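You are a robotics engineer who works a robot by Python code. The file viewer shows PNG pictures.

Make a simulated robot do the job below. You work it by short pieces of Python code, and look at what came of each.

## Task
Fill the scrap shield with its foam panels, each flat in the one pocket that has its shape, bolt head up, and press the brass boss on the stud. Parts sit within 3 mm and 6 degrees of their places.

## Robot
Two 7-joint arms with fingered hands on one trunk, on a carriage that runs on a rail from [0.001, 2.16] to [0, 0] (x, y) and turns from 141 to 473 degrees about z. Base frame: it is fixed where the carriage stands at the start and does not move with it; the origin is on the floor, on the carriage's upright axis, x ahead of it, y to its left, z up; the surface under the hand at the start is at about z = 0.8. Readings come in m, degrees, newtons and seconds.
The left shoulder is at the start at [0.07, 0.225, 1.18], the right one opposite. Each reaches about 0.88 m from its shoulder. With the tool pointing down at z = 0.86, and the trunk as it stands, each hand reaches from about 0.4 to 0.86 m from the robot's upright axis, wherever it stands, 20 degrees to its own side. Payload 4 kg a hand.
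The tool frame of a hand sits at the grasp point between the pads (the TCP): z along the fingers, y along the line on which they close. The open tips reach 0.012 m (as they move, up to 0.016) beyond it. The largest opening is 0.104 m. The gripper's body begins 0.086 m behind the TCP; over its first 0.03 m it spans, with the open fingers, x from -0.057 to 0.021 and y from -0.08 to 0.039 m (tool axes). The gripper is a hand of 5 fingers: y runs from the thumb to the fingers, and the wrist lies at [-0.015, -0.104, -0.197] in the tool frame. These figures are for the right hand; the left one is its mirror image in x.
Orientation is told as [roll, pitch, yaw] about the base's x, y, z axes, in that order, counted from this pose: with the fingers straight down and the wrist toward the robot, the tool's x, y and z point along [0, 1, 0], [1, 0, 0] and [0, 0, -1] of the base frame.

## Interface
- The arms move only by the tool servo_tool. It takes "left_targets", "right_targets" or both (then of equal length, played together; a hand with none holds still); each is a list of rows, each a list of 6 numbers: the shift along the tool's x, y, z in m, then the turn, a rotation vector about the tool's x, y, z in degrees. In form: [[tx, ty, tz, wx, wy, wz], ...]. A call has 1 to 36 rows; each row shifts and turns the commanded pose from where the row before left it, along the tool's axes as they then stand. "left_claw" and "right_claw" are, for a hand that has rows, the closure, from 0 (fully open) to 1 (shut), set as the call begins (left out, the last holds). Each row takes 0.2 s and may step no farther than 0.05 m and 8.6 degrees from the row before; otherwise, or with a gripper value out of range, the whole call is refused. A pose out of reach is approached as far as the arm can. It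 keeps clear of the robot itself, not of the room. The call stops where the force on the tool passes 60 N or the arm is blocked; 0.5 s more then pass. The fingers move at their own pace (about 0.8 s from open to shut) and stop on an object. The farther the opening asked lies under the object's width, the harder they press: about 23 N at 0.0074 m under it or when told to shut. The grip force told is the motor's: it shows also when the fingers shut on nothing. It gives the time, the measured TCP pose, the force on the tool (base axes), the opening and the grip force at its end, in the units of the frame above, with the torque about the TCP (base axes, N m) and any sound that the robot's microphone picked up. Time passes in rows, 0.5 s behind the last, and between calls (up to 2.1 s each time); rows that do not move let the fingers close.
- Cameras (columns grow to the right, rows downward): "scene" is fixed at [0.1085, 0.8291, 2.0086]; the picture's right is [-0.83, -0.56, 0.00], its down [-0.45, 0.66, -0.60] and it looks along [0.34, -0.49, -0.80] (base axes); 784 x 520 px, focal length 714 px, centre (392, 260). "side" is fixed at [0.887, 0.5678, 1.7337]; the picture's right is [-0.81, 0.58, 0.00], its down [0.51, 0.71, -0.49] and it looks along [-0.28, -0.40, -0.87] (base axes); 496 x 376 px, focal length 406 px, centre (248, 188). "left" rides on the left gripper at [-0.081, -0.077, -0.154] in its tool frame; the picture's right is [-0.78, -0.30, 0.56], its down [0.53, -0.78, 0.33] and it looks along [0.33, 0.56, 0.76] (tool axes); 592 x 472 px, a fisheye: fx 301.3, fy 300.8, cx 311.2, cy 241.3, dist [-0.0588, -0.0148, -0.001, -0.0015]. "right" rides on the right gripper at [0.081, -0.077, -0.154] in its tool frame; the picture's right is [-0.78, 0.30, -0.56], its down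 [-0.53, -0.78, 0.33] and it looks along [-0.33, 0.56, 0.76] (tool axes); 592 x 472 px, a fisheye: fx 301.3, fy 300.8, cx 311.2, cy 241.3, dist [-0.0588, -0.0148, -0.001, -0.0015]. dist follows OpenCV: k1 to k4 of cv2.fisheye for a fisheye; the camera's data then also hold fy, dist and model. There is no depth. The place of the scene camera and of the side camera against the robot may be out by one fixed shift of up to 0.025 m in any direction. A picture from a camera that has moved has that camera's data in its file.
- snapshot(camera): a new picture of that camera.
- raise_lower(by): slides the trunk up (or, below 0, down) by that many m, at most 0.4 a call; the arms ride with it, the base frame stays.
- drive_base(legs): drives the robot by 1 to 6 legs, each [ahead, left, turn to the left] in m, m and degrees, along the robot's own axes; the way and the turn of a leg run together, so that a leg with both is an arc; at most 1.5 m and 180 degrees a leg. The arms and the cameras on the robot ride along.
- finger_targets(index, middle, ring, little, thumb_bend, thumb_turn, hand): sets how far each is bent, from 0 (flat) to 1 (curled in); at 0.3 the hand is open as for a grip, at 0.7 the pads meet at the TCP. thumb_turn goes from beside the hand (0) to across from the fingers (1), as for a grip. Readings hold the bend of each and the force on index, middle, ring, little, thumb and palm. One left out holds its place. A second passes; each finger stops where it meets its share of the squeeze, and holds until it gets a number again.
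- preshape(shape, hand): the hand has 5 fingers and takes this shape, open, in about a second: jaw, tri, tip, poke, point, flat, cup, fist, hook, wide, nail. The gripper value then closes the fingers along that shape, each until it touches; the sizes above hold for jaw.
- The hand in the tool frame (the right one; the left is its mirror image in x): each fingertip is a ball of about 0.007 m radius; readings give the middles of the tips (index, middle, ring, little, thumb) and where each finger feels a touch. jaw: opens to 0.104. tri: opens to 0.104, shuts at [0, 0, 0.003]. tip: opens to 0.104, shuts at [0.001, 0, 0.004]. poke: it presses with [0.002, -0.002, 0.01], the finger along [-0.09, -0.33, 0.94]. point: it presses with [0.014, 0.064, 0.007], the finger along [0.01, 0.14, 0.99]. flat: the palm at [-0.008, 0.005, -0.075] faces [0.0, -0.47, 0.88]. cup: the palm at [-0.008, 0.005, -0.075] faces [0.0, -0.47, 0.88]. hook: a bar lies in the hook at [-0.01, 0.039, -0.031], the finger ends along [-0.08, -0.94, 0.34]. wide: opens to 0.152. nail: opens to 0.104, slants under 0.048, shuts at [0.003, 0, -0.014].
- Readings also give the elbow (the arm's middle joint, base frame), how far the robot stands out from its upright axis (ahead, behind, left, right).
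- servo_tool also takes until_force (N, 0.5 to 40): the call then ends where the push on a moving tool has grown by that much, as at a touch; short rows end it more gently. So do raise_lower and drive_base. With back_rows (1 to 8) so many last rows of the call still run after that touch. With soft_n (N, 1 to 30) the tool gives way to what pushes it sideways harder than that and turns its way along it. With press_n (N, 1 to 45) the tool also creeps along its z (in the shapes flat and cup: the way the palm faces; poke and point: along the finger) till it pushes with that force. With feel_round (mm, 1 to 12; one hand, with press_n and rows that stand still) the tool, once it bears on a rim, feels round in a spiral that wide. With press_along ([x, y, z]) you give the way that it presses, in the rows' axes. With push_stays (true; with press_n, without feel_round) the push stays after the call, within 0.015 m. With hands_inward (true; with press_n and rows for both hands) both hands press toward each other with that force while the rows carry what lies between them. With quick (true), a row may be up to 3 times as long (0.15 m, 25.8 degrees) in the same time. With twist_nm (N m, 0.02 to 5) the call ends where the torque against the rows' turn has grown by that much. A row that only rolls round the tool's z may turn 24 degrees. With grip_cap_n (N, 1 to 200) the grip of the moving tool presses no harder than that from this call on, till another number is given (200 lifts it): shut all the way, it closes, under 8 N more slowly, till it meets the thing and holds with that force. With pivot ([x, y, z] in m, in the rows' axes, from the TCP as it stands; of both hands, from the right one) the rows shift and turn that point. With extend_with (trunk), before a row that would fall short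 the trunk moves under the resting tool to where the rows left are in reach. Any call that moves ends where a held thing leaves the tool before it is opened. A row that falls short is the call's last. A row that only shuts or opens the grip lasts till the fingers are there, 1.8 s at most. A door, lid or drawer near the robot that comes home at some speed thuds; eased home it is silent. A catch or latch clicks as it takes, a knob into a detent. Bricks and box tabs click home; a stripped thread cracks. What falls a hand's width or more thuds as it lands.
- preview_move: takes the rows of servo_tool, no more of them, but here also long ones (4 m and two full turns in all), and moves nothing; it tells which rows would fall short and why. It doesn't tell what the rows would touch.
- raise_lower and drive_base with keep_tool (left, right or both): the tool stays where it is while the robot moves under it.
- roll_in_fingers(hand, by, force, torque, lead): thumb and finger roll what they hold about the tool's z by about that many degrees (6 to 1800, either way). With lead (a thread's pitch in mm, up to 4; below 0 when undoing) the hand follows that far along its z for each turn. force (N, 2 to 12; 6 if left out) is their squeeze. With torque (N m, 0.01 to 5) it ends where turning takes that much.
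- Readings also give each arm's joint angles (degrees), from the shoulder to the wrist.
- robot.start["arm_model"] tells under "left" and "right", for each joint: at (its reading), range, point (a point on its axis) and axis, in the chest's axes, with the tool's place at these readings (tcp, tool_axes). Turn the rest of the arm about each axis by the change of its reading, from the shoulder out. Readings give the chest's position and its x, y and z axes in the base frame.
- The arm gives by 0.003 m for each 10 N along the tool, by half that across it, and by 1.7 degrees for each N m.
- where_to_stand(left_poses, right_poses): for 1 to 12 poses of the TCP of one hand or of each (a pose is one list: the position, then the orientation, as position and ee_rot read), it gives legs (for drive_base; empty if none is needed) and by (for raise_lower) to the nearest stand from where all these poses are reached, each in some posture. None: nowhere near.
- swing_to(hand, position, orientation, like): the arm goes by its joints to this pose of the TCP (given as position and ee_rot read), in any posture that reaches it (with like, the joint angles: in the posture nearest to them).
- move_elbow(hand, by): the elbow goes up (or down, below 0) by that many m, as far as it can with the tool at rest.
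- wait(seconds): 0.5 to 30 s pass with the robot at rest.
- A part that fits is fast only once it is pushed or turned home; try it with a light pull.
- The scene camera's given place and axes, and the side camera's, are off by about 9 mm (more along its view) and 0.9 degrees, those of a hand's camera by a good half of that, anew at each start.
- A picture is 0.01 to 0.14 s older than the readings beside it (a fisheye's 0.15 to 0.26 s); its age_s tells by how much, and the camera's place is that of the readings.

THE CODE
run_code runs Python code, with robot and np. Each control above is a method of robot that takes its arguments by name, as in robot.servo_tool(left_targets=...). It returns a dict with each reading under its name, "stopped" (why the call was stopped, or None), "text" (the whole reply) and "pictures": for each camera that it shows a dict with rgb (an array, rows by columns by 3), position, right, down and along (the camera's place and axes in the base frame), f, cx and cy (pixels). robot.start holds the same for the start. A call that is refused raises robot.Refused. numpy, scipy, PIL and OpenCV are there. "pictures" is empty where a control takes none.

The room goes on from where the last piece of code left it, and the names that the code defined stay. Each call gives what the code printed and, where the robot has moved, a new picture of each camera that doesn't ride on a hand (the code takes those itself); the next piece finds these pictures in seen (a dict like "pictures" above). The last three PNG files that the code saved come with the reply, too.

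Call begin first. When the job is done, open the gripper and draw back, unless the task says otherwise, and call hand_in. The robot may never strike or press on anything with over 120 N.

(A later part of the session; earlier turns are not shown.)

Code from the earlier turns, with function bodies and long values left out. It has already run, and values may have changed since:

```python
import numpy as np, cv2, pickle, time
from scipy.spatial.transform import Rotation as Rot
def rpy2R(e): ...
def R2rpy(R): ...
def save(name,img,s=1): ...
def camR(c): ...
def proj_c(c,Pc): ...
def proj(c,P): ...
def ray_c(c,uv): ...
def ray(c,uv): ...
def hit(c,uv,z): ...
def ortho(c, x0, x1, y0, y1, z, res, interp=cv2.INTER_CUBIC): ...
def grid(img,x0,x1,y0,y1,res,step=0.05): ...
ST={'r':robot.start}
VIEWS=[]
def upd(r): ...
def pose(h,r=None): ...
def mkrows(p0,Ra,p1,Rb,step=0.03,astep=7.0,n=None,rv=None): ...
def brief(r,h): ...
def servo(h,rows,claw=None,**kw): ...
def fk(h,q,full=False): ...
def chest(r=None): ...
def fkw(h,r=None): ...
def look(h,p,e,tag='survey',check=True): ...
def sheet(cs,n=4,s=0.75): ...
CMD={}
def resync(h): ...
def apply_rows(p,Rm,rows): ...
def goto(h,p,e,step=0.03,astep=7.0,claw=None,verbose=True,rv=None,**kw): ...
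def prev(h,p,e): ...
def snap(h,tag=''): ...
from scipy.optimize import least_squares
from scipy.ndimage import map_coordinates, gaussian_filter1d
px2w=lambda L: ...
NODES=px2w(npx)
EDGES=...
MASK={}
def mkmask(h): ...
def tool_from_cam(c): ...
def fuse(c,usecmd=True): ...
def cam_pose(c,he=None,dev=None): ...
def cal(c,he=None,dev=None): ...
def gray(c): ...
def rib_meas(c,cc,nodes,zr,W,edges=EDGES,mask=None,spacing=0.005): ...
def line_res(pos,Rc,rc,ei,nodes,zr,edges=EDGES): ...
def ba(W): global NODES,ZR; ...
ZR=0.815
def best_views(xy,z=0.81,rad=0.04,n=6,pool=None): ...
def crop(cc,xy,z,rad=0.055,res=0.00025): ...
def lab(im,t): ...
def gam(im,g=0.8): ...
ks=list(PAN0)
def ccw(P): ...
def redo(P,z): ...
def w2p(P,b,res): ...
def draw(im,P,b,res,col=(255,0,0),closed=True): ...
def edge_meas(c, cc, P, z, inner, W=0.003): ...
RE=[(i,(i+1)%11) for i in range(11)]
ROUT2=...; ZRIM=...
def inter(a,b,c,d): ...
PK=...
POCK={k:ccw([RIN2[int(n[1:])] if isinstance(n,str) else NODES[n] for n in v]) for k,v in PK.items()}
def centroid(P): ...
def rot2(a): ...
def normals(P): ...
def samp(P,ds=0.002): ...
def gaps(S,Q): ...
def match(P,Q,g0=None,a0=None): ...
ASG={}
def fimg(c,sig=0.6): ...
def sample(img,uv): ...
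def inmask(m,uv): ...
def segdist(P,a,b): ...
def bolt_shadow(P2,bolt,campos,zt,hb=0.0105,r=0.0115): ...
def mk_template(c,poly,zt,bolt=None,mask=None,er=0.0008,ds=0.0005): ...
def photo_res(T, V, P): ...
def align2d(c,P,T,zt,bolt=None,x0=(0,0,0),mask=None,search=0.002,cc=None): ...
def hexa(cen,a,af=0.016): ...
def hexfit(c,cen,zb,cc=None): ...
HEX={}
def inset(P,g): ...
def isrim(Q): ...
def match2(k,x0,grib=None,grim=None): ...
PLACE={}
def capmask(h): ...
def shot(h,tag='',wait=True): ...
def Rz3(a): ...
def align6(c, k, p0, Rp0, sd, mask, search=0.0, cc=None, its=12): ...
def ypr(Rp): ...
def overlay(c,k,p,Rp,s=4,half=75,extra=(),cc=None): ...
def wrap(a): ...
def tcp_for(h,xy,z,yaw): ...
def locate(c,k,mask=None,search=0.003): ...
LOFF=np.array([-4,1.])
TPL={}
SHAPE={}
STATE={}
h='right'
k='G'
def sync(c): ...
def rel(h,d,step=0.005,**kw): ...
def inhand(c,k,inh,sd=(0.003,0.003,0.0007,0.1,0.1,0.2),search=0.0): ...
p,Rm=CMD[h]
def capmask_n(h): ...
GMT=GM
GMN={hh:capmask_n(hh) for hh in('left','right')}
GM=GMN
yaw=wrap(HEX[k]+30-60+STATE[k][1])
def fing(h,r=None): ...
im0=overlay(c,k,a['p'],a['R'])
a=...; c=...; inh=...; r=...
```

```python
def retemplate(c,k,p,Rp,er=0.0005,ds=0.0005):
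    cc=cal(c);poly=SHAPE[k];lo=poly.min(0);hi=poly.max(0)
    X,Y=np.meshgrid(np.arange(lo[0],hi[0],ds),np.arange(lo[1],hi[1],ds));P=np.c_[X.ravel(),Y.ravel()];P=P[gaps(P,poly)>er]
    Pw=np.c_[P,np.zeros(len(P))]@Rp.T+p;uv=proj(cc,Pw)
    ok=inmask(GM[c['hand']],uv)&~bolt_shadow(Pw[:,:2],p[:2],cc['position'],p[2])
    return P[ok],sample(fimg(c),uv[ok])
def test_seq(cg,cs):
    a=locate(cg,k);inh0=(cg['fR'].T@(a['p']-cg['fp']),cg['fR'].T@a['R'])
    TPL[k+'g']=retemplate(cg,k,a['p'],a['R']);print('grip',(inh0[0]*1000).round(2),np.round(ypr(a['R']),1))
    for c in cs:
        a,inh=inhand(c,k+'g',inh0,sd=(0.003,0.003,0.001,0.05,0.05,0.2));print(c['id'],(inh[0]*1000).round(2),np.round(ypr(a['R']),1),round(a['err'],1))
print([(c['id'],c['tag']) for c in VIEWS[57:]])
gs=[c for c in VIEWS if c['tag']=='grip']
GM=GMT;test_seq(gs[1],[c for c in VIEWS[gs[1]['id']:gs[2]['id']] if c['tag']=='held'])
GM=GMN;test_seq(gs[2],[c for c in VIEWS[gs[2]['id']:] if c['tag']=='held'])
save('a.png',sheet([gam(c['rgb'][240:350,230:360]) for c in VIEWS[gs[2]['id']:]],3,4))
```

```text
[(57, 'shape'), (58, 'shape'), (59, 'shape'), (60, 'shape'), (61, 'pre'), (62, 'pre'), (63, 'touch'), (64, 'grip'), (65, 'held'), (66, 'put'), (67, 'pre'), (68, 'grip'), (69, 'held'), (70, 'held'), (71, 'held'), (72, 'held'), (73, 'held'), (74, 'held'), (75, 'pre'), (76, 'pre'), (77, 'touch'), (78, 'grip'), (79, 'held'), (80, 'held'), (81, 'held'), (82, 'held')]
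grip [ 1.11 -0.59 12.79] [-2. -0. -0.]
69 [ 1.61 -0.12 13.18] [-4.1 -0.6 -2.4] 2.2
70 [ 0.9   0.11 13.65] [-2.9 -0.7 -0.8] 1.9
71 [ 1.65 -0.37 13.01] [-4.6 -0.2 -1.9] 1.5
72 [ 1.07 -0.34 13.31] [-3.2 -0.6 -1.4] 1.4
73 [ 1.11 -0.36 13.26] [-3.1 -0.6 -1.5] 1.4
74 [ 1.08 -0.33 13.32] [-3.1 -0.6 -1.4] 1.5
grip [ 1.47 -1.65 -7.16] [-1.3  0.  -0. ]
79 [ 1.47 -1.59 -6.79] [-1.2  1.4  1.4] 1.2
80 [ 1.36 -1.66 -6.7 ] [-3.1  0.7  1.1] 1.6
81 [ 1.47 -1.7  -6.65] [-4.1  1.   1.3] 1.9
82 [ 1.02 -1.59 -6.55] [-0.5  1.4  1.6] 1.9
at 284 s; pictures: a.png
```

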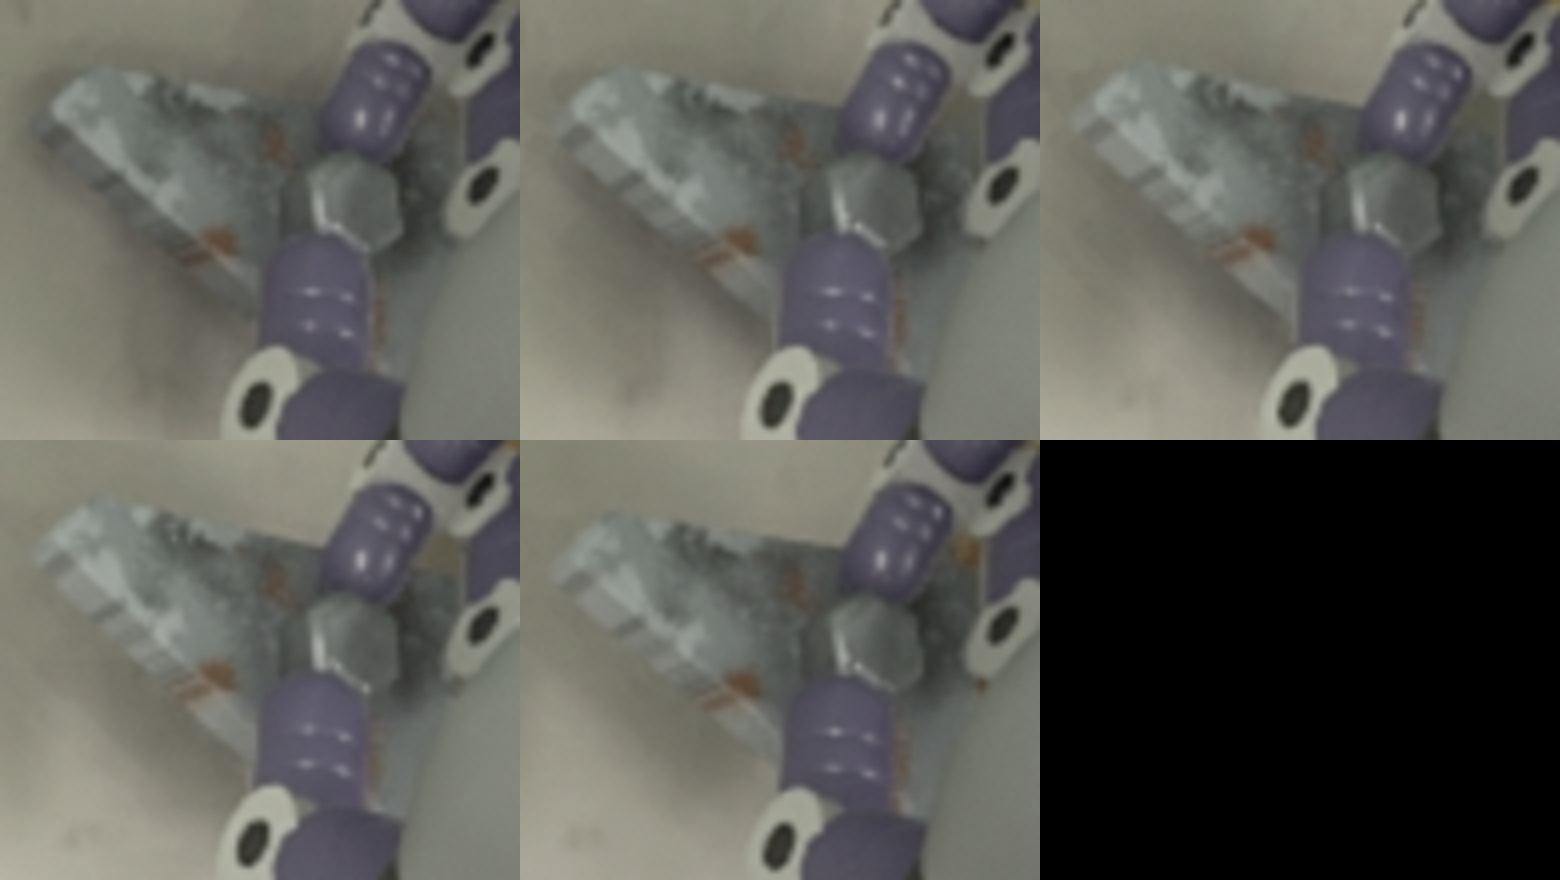

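```python
cg=gs[2];a=locate(cg,k);inh0=(cg['fR'].T@(a['p']-cg['fp']),cg['fR'].T@a['R'])
rel(h,[0,0,-0.03])
def watch(n,mv=False):
    for i in range(n):
        if mv: rel(h,[0,0,0.004*(-1)**i],verbose=False)
        c=shot(h,'held');a,inh=inhand(c,k+'g',inh0,sd=(0.003,0.003,0.001,0.05,0.05,0.2));print(ST['r']['time'],(inh[0]*1000).round(2),np.round(ypr(a['R']),1),round(a['err'],1),fing(h)[:2])
watch(6);print('moving');watch(6,True)
```

```text
right t=287.7 pos [ 0.4474 -0.0324  0.8181] rot [0.2, 0.1, -30.3] F [0.0, 0.1, -0.2] open 0.0133 grip 8.2 stopped None
288.4 [ 1.53 -1.86 -7.42] [-2.7  1.2  0.2] 1.5 (0.0133, 8.4)
290.1 [ 1.57 -1.87 -7.43] [-2.6  1.4  0.1] 1.5 (0.0134, 8.0)
291.9 [ 0.89 -1.57 -6.82] [0.8 1.7 1.3] 1.5 (0.0124, 8.0)
293.5 [ 0.9  -1.6  -6.85] [0.7 1.8 1.4] 1.6 (0.0124, 7.8)
295.1 [ 0.91 -1.58 -6.79] [0.8 1.9 1.4] 1.6 (0.0124, 8.0)
296.6 [ 1.25 -1.73 -7.06] [-0.7  2.   1.2] 1.6 (0.0123, 8.0)
moving
298.9 [ 1.19 -1.68 -6.9 ] [-0.9  1.9  1.4] 1.7 (0.0123, 7.7)
301.2 [ 1.24 -1.72 -7.  ] [-0.7  2.   1.2] 1.5 (0.0123, 7.7)
303.5 [ 1.17 -1.64 -6.81] [-0.9  2.   1.3] 1.6 (0.0123, 7.9)
305.8 [ 1.24 -1.71 -6.96] [-0.7  2.1  1.1] 1.6 (0.0123, 8.0)
308.1 [ 1.19 -1.68 -6.85] [-0.9  2.   1.2] 1.6 (0.0123, 8.1)
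310.4 [ 1.26 -1.75 -7.05] [-0.8  2.   1.1] 1.4 (0.0123, 8.2)
at 311 s; pictures: scene, side
```

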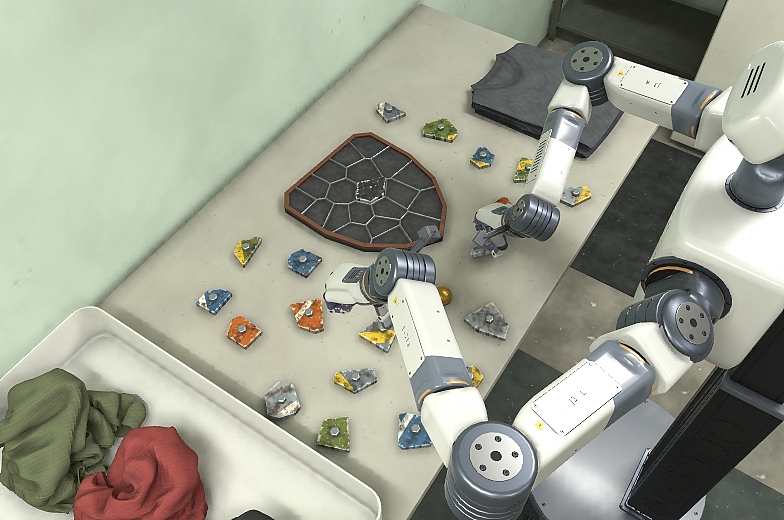

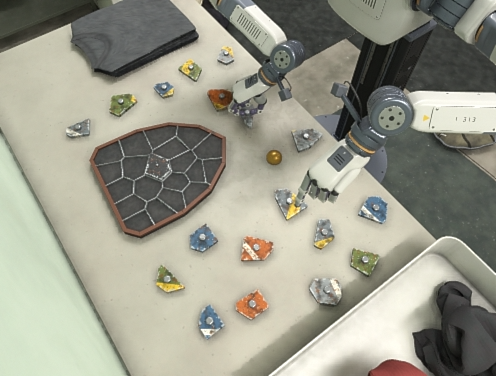

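```python
# centre plate as a landmark
CPOLY=inset(ccw(NODES[[16,17,18,19,27,26]][[0,1,2,4,5]]),0.004)
CC=centroid(CPOLY)[0];ZC=0.822
for it in range(2):
    P,T=mk_template(VIEWS[15],CPOLY,ZC,np.array([0.7515,-0.0285]),er=0)
    A=[];B=[]
    for i in (2,3,4,6,7,8,9,11,15,47,49,50,51,52,53,56):
        r=align2d(VIEWS[i],P,T,ZC,np.array([0.7515,-0.0285]),search=0.002)
        if r is None: continue
        d=np.r_[CC,ZC]-cal(VIEWS[i])['position'];t=d[:2]/-d[2];A+=[[1,0,t[0]],[0,1,t[1]]];B+=list(r[0][:2])
    A=np.array(A);B=np.array(B);x=np.linalg.lstsq(A,B,rcond=None)[0];ZC+=x[2];print('centre plate z',ZC,np.std(B-A@x))
ims=[gam(crop(cal(VIEWS[i]),(0.7515,-0.0285),ZC,0.02,0.0001)) for i in (2,3,4,6,9,11,49,52,26,27,28,46)]
save('a.png',sheet(ims,4,1))
for i in (2,3,4,6,9,11,49,52,26,27,28,46): print(i,cal(VIEWS[i])['position'].round(3))
```

```text
centre plate z 0.8243214068558763 0.00010993646187643539
centre plate z 0.8242897127150867 0.0001068017323075194
2 [ 0.701 -0.021  1.037]
3 [ 0.701 -0.121  1.034]
4 [ 0.597 -0.123  1.036]
6 [0.582 0.039 1.037]
9 [ 0.698 -0.042  1.037]
11 [ 0.688 -0.02   1.054]
49 [0.578 0.04  1.036]
52 [0.693 0.038 1.046]
26 [ 0.441 -0.12   1.034]
27 [ 0.422 -0.021  1.035]
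28 [0.422 0.008 1.035]
46 [0.705 0.172 1.036]
at 311 s; pictures: a.png
```

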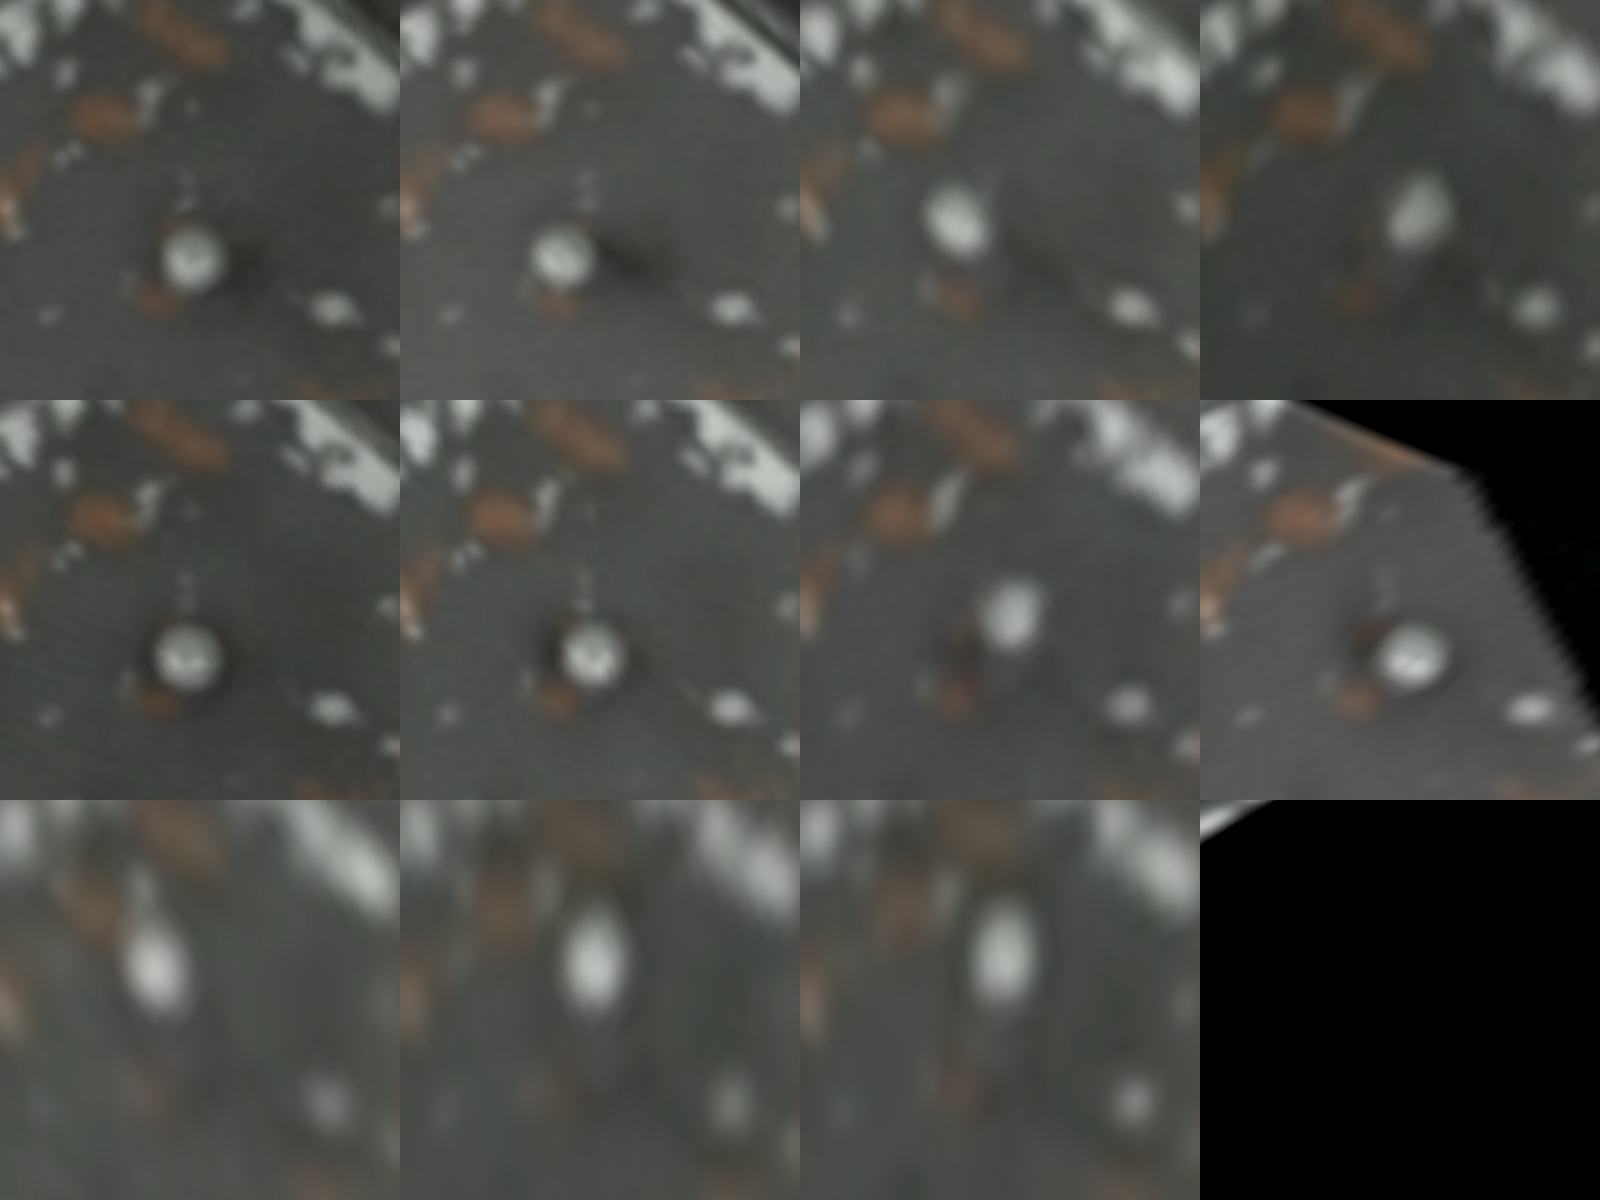

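```python
STUD=np.array([0.7442,-0.0277])
P,T=mk_template(VIEWS[9],CPOLY,ZC,STUD,er=0);TPL['Z']=(P-STUD,T);SHAPE['Z']=CPOLY-STUD
PLACED={'Z':(np.r_[STUD,ZC],np.eye(3))}   # landmarks: name -> pose of the top face
EDGE_POCK=[[p for p,v in PK.items() if i in v and j in v] for i,j in EDGES]
lib6=r'''
def prism_mask(cc,k,p,Rp,grow=0.003,down=0.011,up=0.0):
    S=inset(SHAPE[k],-grow);m=np.zeros((472,592),np.uint8)
    S=np.concatenate([np.linspace(a,b,4) for a,b in zip(S,np.roll(S,-1,0))])
    pts=np.concatenate([np.c_[S,np.full(len(S),z)] for z in(up,-down)])@Rp.T+p;uv=proj(cc,pts)
    uv=uv[uv[:,0]>-900]
    if len(uv)>2: cv2.fillConvexPoly(m,cv2.convexHull(np.round(uv).astype(np.int32)),1)
    return m>0
def rim_meas(c,cc,mask,W=0.003):
    out=[];s=np.arange(-W,W+1e-9,0.0001);P=ROUT2;z=ZRIM;cen=P.mean(0);g=fimg(c)[...,1]
    for ei in range(len(P)):
        a,bb=P[ei],P[(ei+1)%len(P)];Ln=np.linalg.norm(bb-a);u=(bb-a)/Ln;n=np.array([-u[1],u[0]])
        if n@(a-cen)<0:n=-n
        for t in np.arange(0.006,Ln-0.006,0.005):
            q=a+u*t;d=cc['position']-np.r_[q,z]
            if np.linalg.norm(d)>0.30 or d[:2]@n>-0.005 or abs(d[:2]@n)>0.8*d[2]: continue
            pts=q+s[:,None,None]*n+np.array([-0.001,0,0.001])[None,:,None]*u
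            uv=proj(cc,np.concatenate([pts,np.full(pts.shape[:2]+(1,),z)],-1))
            if not inmask(mask,uv.reshape(-1,2)).all(): continue
            pr=map_coordinates(g,[uv[...,1],uv[...,0]],order=1).mean(1);dp=gaussian_filter1d(pr,4,order=1);k=dp.argmax()
            if k<4 or k>len(s)-5 or dp[k]<1: continue
            out.append((ei,*proj(cc,np.r_[q+n*s[k],z])))
    return np.array(out).reshape(-1,3)
def loc_shield(c,held=None,mask=None,sd=(0.0007,0.15),W=0.005,skip=(),verbose=True,search=0.0,maxd=0.30):
    mask=(GM[c['hand']] if mask is None else mask).copy();cc=cal(c)
    if held is not None: mask&=~prism_mask(cc,*held)
    filled={ASG[k] for k in list(PLACED)+list(skip) if k in ASG}
    m=rib_meas(c,cc,NODES,ZR,W,mask=mask)
    m=m[[not(set(EDGE_POCK[int(e)])&filled) for e in m[:,0]]] if len(m) else m
    m=m[m[:,5]<maxd]
    mr=rim_meas(c,cc,mask,W=max(0.003,W-0.002))
    LM=[]
    for k,(p,Rp) in PLACED.items():
        if k in skip or np.linalg.norm(cc['position']-p)>maxd: continue
        a=align6(c,k,p,Rp,[0.01,0.01,1e-5,1e-4,1e-4,0.01],mask,search,cc=cc,its=6)
        if a is None or a['frac']<0.35 or a['err']>9: continue
        P=TPL[k][0];P3=np.c_[P,np.zeros(len(P))];ok=inmask(mask,proj(cc,P3@Rp.T+p));q=P3[ok].mean(0)
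        LM.append((k,ray_c(c,proj(cc,a['R']@q+a['p'])),Rp@q+p))
    rc=ray_c(c,m[:,1:3]);rr=ray_c(c,mr[:,1:3]);s6=np.r_[[sd[0]]*3,[np.radians(sd[1])]*3]
    def parts(dev):
        p,Rc=cam_pose(c,None,dev)
        e1=line_res(p,Rc,rc,m[:,0].astype(int),NODES,ZR) if len(m) else np.zeros(0)
        e2=line_res(p,Rc,rr,mr[:,0].astype(int),ROUT2,ZRIM,RE) if len(mr) else np.zeros(0)
        e3=[]
        for k,r_,Pw in LM:
            d=Rc@r_;e3+=list((p+d*(Pw[2]-p[2])/d[2]-Pw)[:2])
        return e1,e2,np.array(e3)
    def f(y):
        e1,e2,e3=parts(y*s6);rb=lambda e:np.sign(e)*np.sqrt(np.log1p(e**2))
        return np.r_[rb(e1/0.0004)*0.7,rb(e2/0.0004)*0.5,rb(e3/0.0004)*2,y]
    s=least_squares(f,c['dev']/s6);c['dev']=s.x*s6;e=parts(c['dev'])
    if verbose: print(' loc: ribs %d rim %d lm %s'%(len(m),len(mr),''.join(l[0] for l in LM)),'mad',[round(float(np.median(abs(x)))*1000,2) if len(x) else None for x in e],'dev',np.r_[c['dev'][:3]*1000,np.degrees(c['dev'][3:])].round(2))
    return c
def tool(c): return c['fp']+c['dev'][:3],Rot.from_rotvec(c['dev'][3:]).as_matrix()@c['fR']
def sync(c): CMD[c['hand']]=tool(c)
def rel_in(c,a):
    p,Rt=tool(c);return Rt.T@(a['p']-p),Rt.T@a['R']
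def inhand(c,k,inh,sd=(0.003,0.003,0.0005,0.03,0.03,0.2),search=0.0):
    p,Rt=tool(c);a=align6(c,k,p+Rt@inh[0],Rt@inh[1],sd,GM[c['hand']],search);return a,rel_in(c,a)
def tool_for(inh,xy,ztop,ang):
    # upright tool pose that puts the held panel's top centre at (xy,ztop) with yaw ang
    y0=ypr(rpy2R([0,0,0])@inh[1])[0];Rt=rpy2R([0,0,wrap(ang-y0)])
    return np.r_[xy,ztop]-Rt@inh[0],Rt
def pock3(j,z=None): return np.c_[POCK[j],np.full(len(POCK[j]),ZR if z is None else z)]
def clearance(k,p,Rp):
    S=np.c_[SHAPE[k],np.full(len(SHAPE[k]),-0.01)]@Rp.T+p;Q=POCK[ASG[k]];n,d,_=normals(Q)
    return (d-np.where(isrim(Q),0.0,0.0012)-S[:,:2]@n.T).min()
'''
open('lib6.py','w').write(lib6);exec(lib6)
rel(h,[0,0,0.055],step=0.012)
c=shot(h,'held');a,inh=inhand(c,k+'g',inh0);sync(c)
p,Rt=tool_for(inh,PLACE[k][0],0.875,PLACE[k][1]);goto(h,p,Rt,step=0.025)
p,Rt=tool_for(inh,PLACE[k][0],0.836,PLACE[k][1]);goto(h,p,Rt,step=0.01)
def hover_meas(h,k,inh0,tag='hover'):
    c=shot(h,tag);a,inh=inhand(c,k+'g',inh0);loc_shield(c,(k,a['p'],a['R']));sync(c)
    p,Rt=tool(c);pw=p+Rt@inh[0];Rw=Rt@inh[1];y=ypr(Rw)
    print(' inh',(inh[0]*1000).round(2),'err %.1f'%a['err'],'off mm',((pw[:2]-PLACE[k][0])*1000).round(2),'ztop %.4f'%pw[2],'dyaw %.1f tilt %.1f %.1f'%(wrap(y[0]-PLACE[k][1]),y[1],y[2]),'clear %.2f'%(clearance(k,pw,Rw)*1000))
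    return c,inh,pw,Rw
c,inh,pw,Rw=hover_meas(h,k,inh0)
save('a.png',overlay(c,k,pw,Rw,s=5,half=100,extra=[pock3(ASG[k])]))
```

```text
right t=314.3 pos [ 0.448  -0.0337  0.8729] rot [0.3, 0.1, -30.4] F [-0.5, 0.0, -0.2] open 0.0123 grip 8.0 stopped None
right t=318.3 pos [0.6287 0.0548 0.8681] rot [0.0, -0.2, -48.0] F [-0.1, 0.4, -1.5] open 0.0123 grip 7.6 stopped None
right t=319.8 pos [0.6294 0.0549 0.8305] rot [0.1, -0.3, -47.9] F [-0.5, 0.5, -0.4] open 0.0123 grip 8.1 stopped None
 loc: ribs 86 rim 0 lm Z mad [0.11, None, 0.25] dev [ 0.15 -0.62  0.62  0.13 -0.03  0.03]
 inh [ 0.94 -1.59 -6.99] err 2.5 off mm [-0.25 -0.27] ztop 0.8378 dyaw -0.9 tilt 0.7 2.0 clear 0.10
at 321 s; pictures: scene, side, a.png
```

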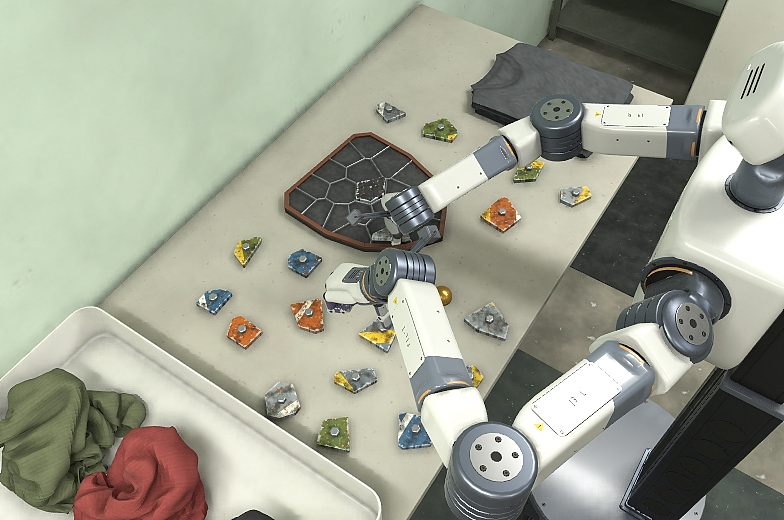

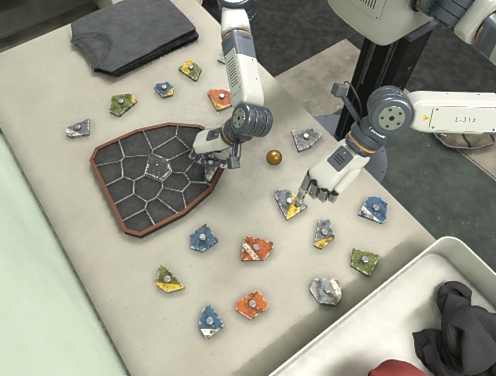

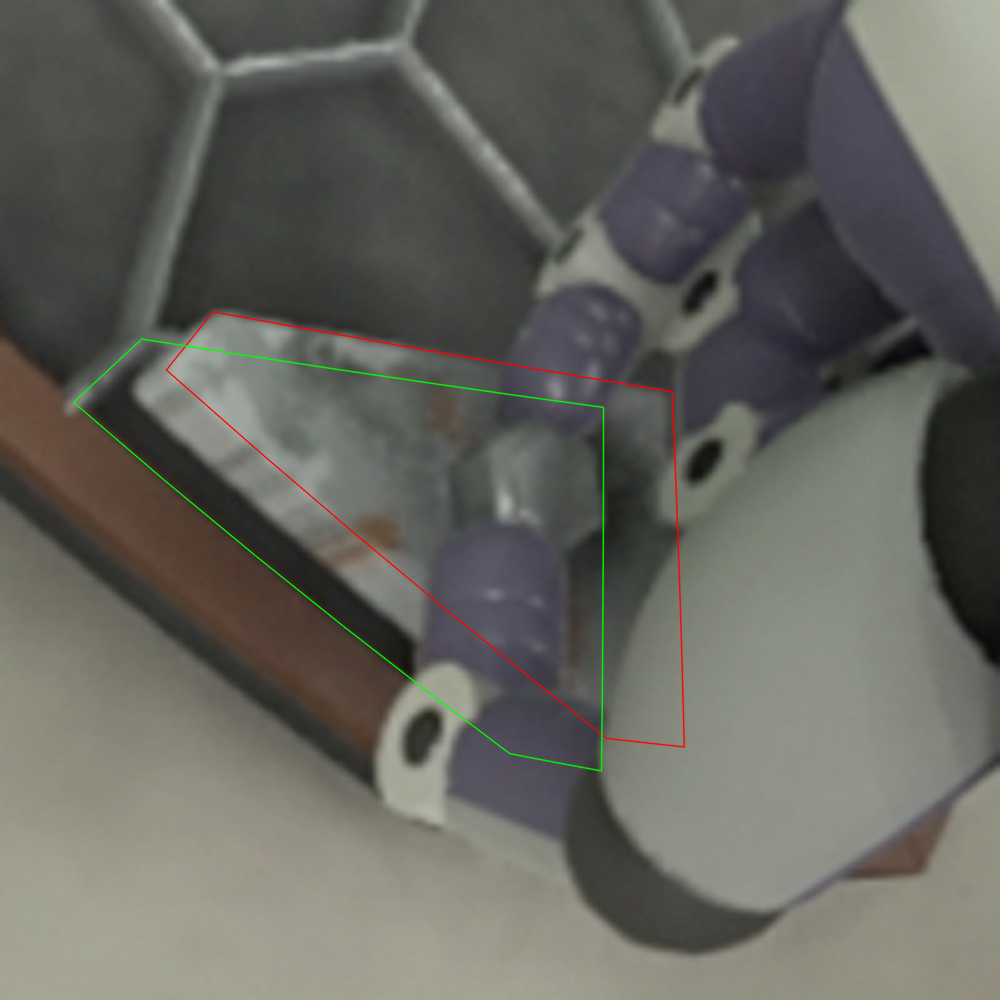

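```python
def tool_for(inh,xy,ztop,ang):
    y0=ypr(rpy2R([0,0,0])@inh[1])[0];Rt=rpy2R([0,0,wrap(ang-y0)])
    o=Rt@inh[0];o2=Rt@(inh[0]+inh[1]@np.array([0,0,-0.006]))
    return np.array([xy[0]-o2[0],xy[1]-o2[1],ztop-o[2]]),Rt
print({kk:round(clearance(kk,np.r_[PLACE[kk][0],0.824],Rz3(PLACE[kk][1]))*1000,1) for kk in ks})
p,Rt=tool_for(inh,PLACE[k][0],0.833,PLACE[k][1]);goto(h,p,Rt,step=0.003)
c,inh,pw,Rw=hover_meas(h,k,inh0)
im0=overlay(c,k,pw,Rw,s=4,half=90,extra=[pock3(ASG[k])])
p,Rt=tool_for(inh,PLACE[k][0],0.832,PLACE[k][1]);goto(h,p,Rt,step=0.003)
p,Rt=tool_for(inh,PLACE[k][0],0.820,PLACE[k][1]);r=goto(h,p,Rt,step=0.001,until_force=1.5)
c,inh,pw,Rw=hover_meas(h,k,inh0);print(ST['r'][h+'_ft_force'],fing(h))
save('a.png',np.hstack([im0,overlay(c,k,pw,Rw,s=4,half=90,extra=[pock3(ASG[k])])]))
```

```text
{'A': np.float64(1.0), 'B': np.float64(0.3), 'C': np.float64(1.2), 'D': np.float64(0.9), 'E': np.float64(1.2), 'F': np.float64(0.9), 'G': np.float64(0.8), 'H': np.float64(1.2), 'I': np.float64(1.4), 'J': np.float64(1.2), 'K': np.float64(-0.7), 'L': np.float64(1.2), 'M': np.float64(0.8), 'N': np.float64(1.1), 'O': np.float64(1.0), 'P': np.float64(1.4), 'Q': np.float64(1.4), 'R': np.float64(0.4), 'S': np.float64(0.4)}
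right t=323.8 pos [0.6312 0.0558 0.8252] rot [-0.3, 0.2, -47.1] F [-1.0, 0.3, 0.9] open 0.0123 grip 7.8 stopped None
 loc: ribs 88 rim 0 lm Z mad [0.12, None, 0.27] dev [ 0.16 -0.79  0.81  0.1  -0.03  0.02]
 inh [ 0.94 -1.58 -6.91] err 2.4 off mm [ 1.04 -0.52] ztop 0.8331 dyaw 0.1 tilt 1.0 2.5 clear 0.76
right t=327.4 pos [0.6289 0.0556 0.8247] rot [0.2, -0.2, -47.0] F [-0.2, 0.0, 0.5] open 0.0123 grip 8.0 stopped None
right t=330.2 pos [0.629  0.0553 0.8161] rot [-0.1, -0.2, -47.0] F [0.0, 1.5, 0.2] open 0.0125 grip 7.9 stopped stopped in row 10 (right hand): the force on the tool changed by as much as was asked; the commanded pose now lies on the row's line, as far along as the tool got
 loc: ribs 91 rim 0 lm Z mad [0.14, None, 0.29] dev [ 0.3  -0.04  0.82  0.16 -0.07  0.05]
 inh [ 1.25 -1.36 -6.89] err 2.5 off mm [-0.34  0.4 ] ztop 0.8243 dyaw -0.6 tilt 0.1 2.6 clear -0.25
[-0.4, 0.3, 0.3] (0.0125, 7.3, [8.2, 8.2], [[0.0028, 0.0134, -0.0135], [0.003, -0.0156, -0.0149]], [[0.0015, 0.0085, -0.0111], [0.0021, -0.0093, -0.0127]])
at 331 s; pictures: scene, side, a.png
```

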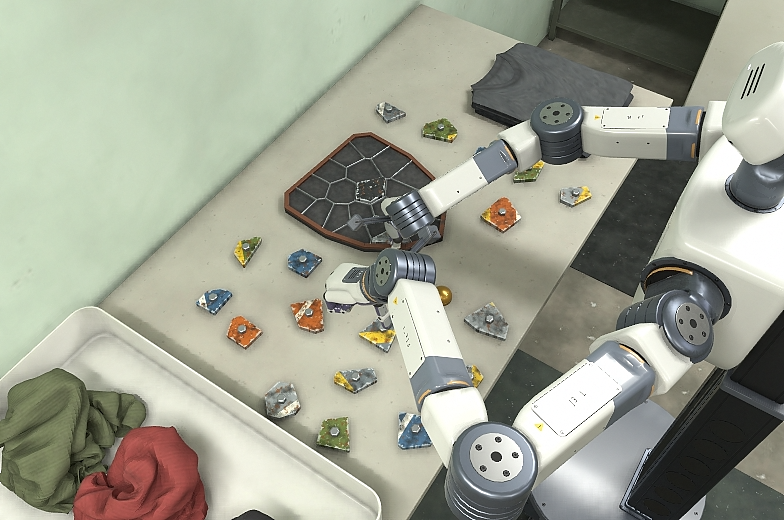

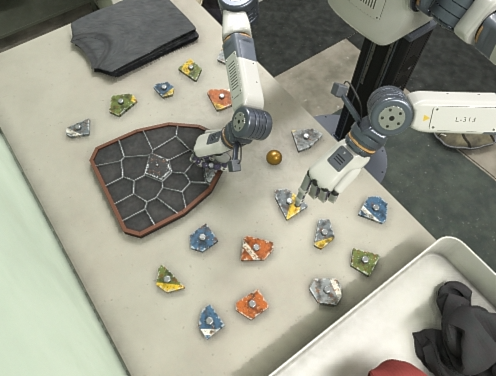

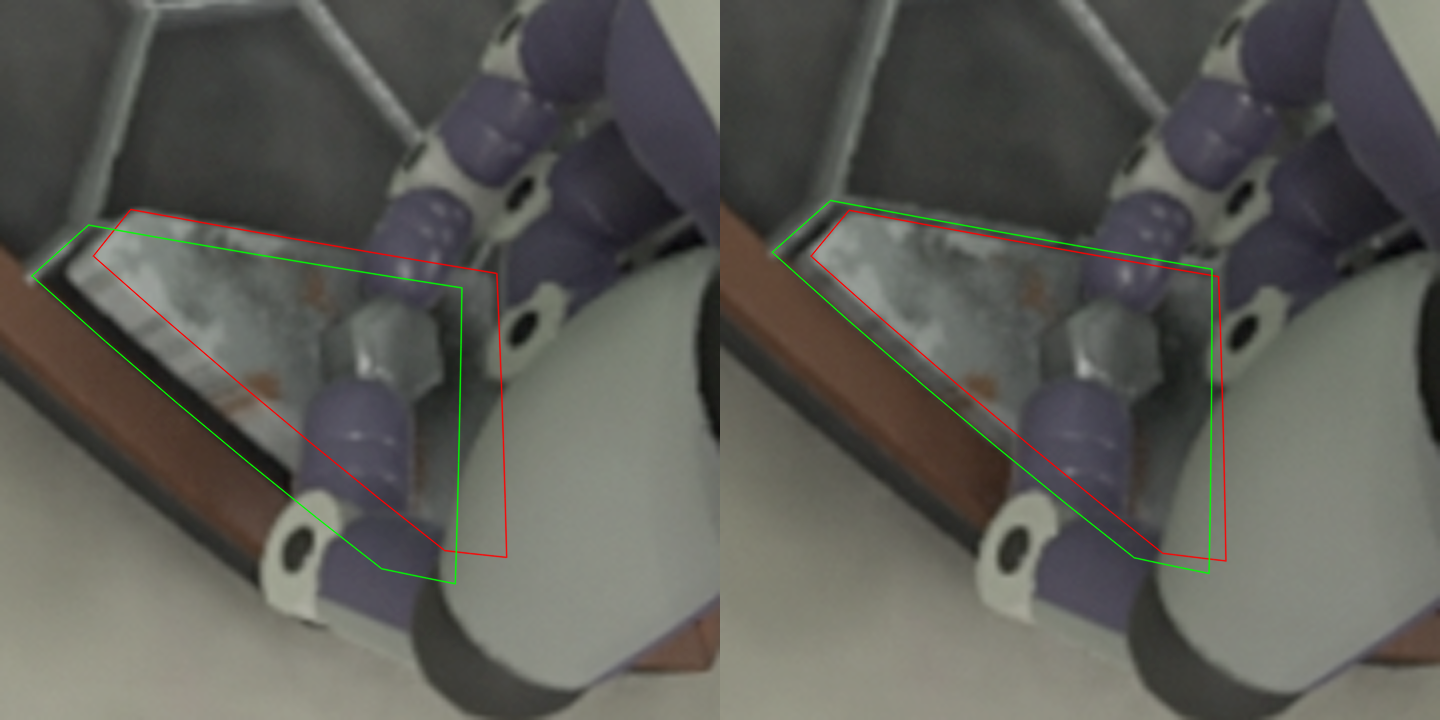

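```python
r=rel(h,[0,0,-0.004],step=0.0007,until_force=3)
c,inh,pw,Rw=hover_meas(h,k,inh0);print(ST['r'][h+'_ft_force'],fing(h))
rel(h,[0,0,0.0008])
r=servo(h,[[0]*6]*4,claw=0.76)
rel(h,[0,0,0.03],step=0.008)
def check(h,k,tag='check',mask=None,guess=None):
    c=shot(h,tag);p0,R0_=guess or (np.r_[PLACE[k][0],ZC],Rz3(PLACE[k][1]))
    loc_shield(c,(k,p0,R0_),mask=mask,skip=(k,));sync(c)
    m=GM[h] if mask is None else mask
    a=align6(c,k,p0,R0_,[0.003,0.003,1e-5,1e-4,1e-4,0.1],m,0.002)
    a6=align6(c,k,a['p'],a['R'],[0.003,0.003,0.003,0.1,0.1,0.1],m)
    y=ypr(a['R']);y6=ypr(a6['R'])
    print(' CHECK',k,'flat: off',((a['p'][:2]-PLACE[k][0])*1000).round(2),'dyaw %.1f err %.1f frac %.2f'%(wrap(y[0]-PLACE[k][1]),a['err'],a['frac']),'| free: dz %.1f tilt %.1f %.1f err %.1f'%((a6['p'][2]-ZC)*1000,y6[1],y6[2],a6['err']))
    return c,a
p,Rt=CMD[h];goto(h,p+Rt@np.array([-0.05,0.02,-0.005]),Rt)
c,a=check(h,k)
b=(PLACE[k][0][0]-.06,PLACE[k][0][0]+.06,PLACE[k][0][1]-.06,PLACE[k][0][1]+.06)
im=gam(ortho(cal(c),*b,ZC,0.00015));save('a.png',im)
```

```text
right t=335.2 pos [0.6288 0.0553 0.8164] rot [0.0, -0.2, -47.0] F [0.1, 0.7, 0.6] open 0.0131 grip 8.0 stopped stopped in row 6 (right hand): the force on the tool changed by as much as was asked; the commanded pose now lies on the row's line, as far along as the tool got
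 loc: ribs 91 rim 0 lm Z mad [0.13, None, 0.29] dev [ 0.06 -0.09  0.67  0.16 -0.05  0.05]
 inh [ 1.   -1.04 -6.99] err 2.7 off mm [-0.12 -0.32] ztop 0.8240 dyaw -0.2 tilt -0.5 2.1 clear 0.58
[0.2, 0.6, 1.5] (0.0131, 7.7, [8.1, 7.7], [[0.0028, 0.0134, -0.0135], [0.003, -0.0156, -0.0149]], [[0.0013, 0.0075, -0.0114], [0.0015, -0.0089, -0.0142]])
right t=338.5 pos [0.6288 0.0557 0.8165] rot [-0.2, 0.0, -47.1] F [0.1, 0.7, 1.1] open 0.0124 grip 7.6 stopped None
right t=341.9 pos [0.6285 0.0559 0.8466] rot [0.0, -0.1, -47.0] F [0.2, -0.3, 0.0] open 0.0251 grip 0.1 stopped None
right t=343.0 pos [0.6073 0.006  0.852 ] rot [0.1, -0.1, -47.0] F [-0.3, 0.4, 0.2] open 0.0251 grip 0.1 stopped None
 loc: ribs 117 rim 16 lm Z mad [0.13, 0.29, 0.35] dev [-0.59 -0.1   0.96  0.1  -0.06  0.04]
 CHECK G flat: off [-0.03 -0.5 ] dyaw -0.3 err 4.0 frac 0.97 | free: dz -1.6 tilt -0.0 -0.5 err 3.4
at 344 s; pictures: scene, side, a.png
```

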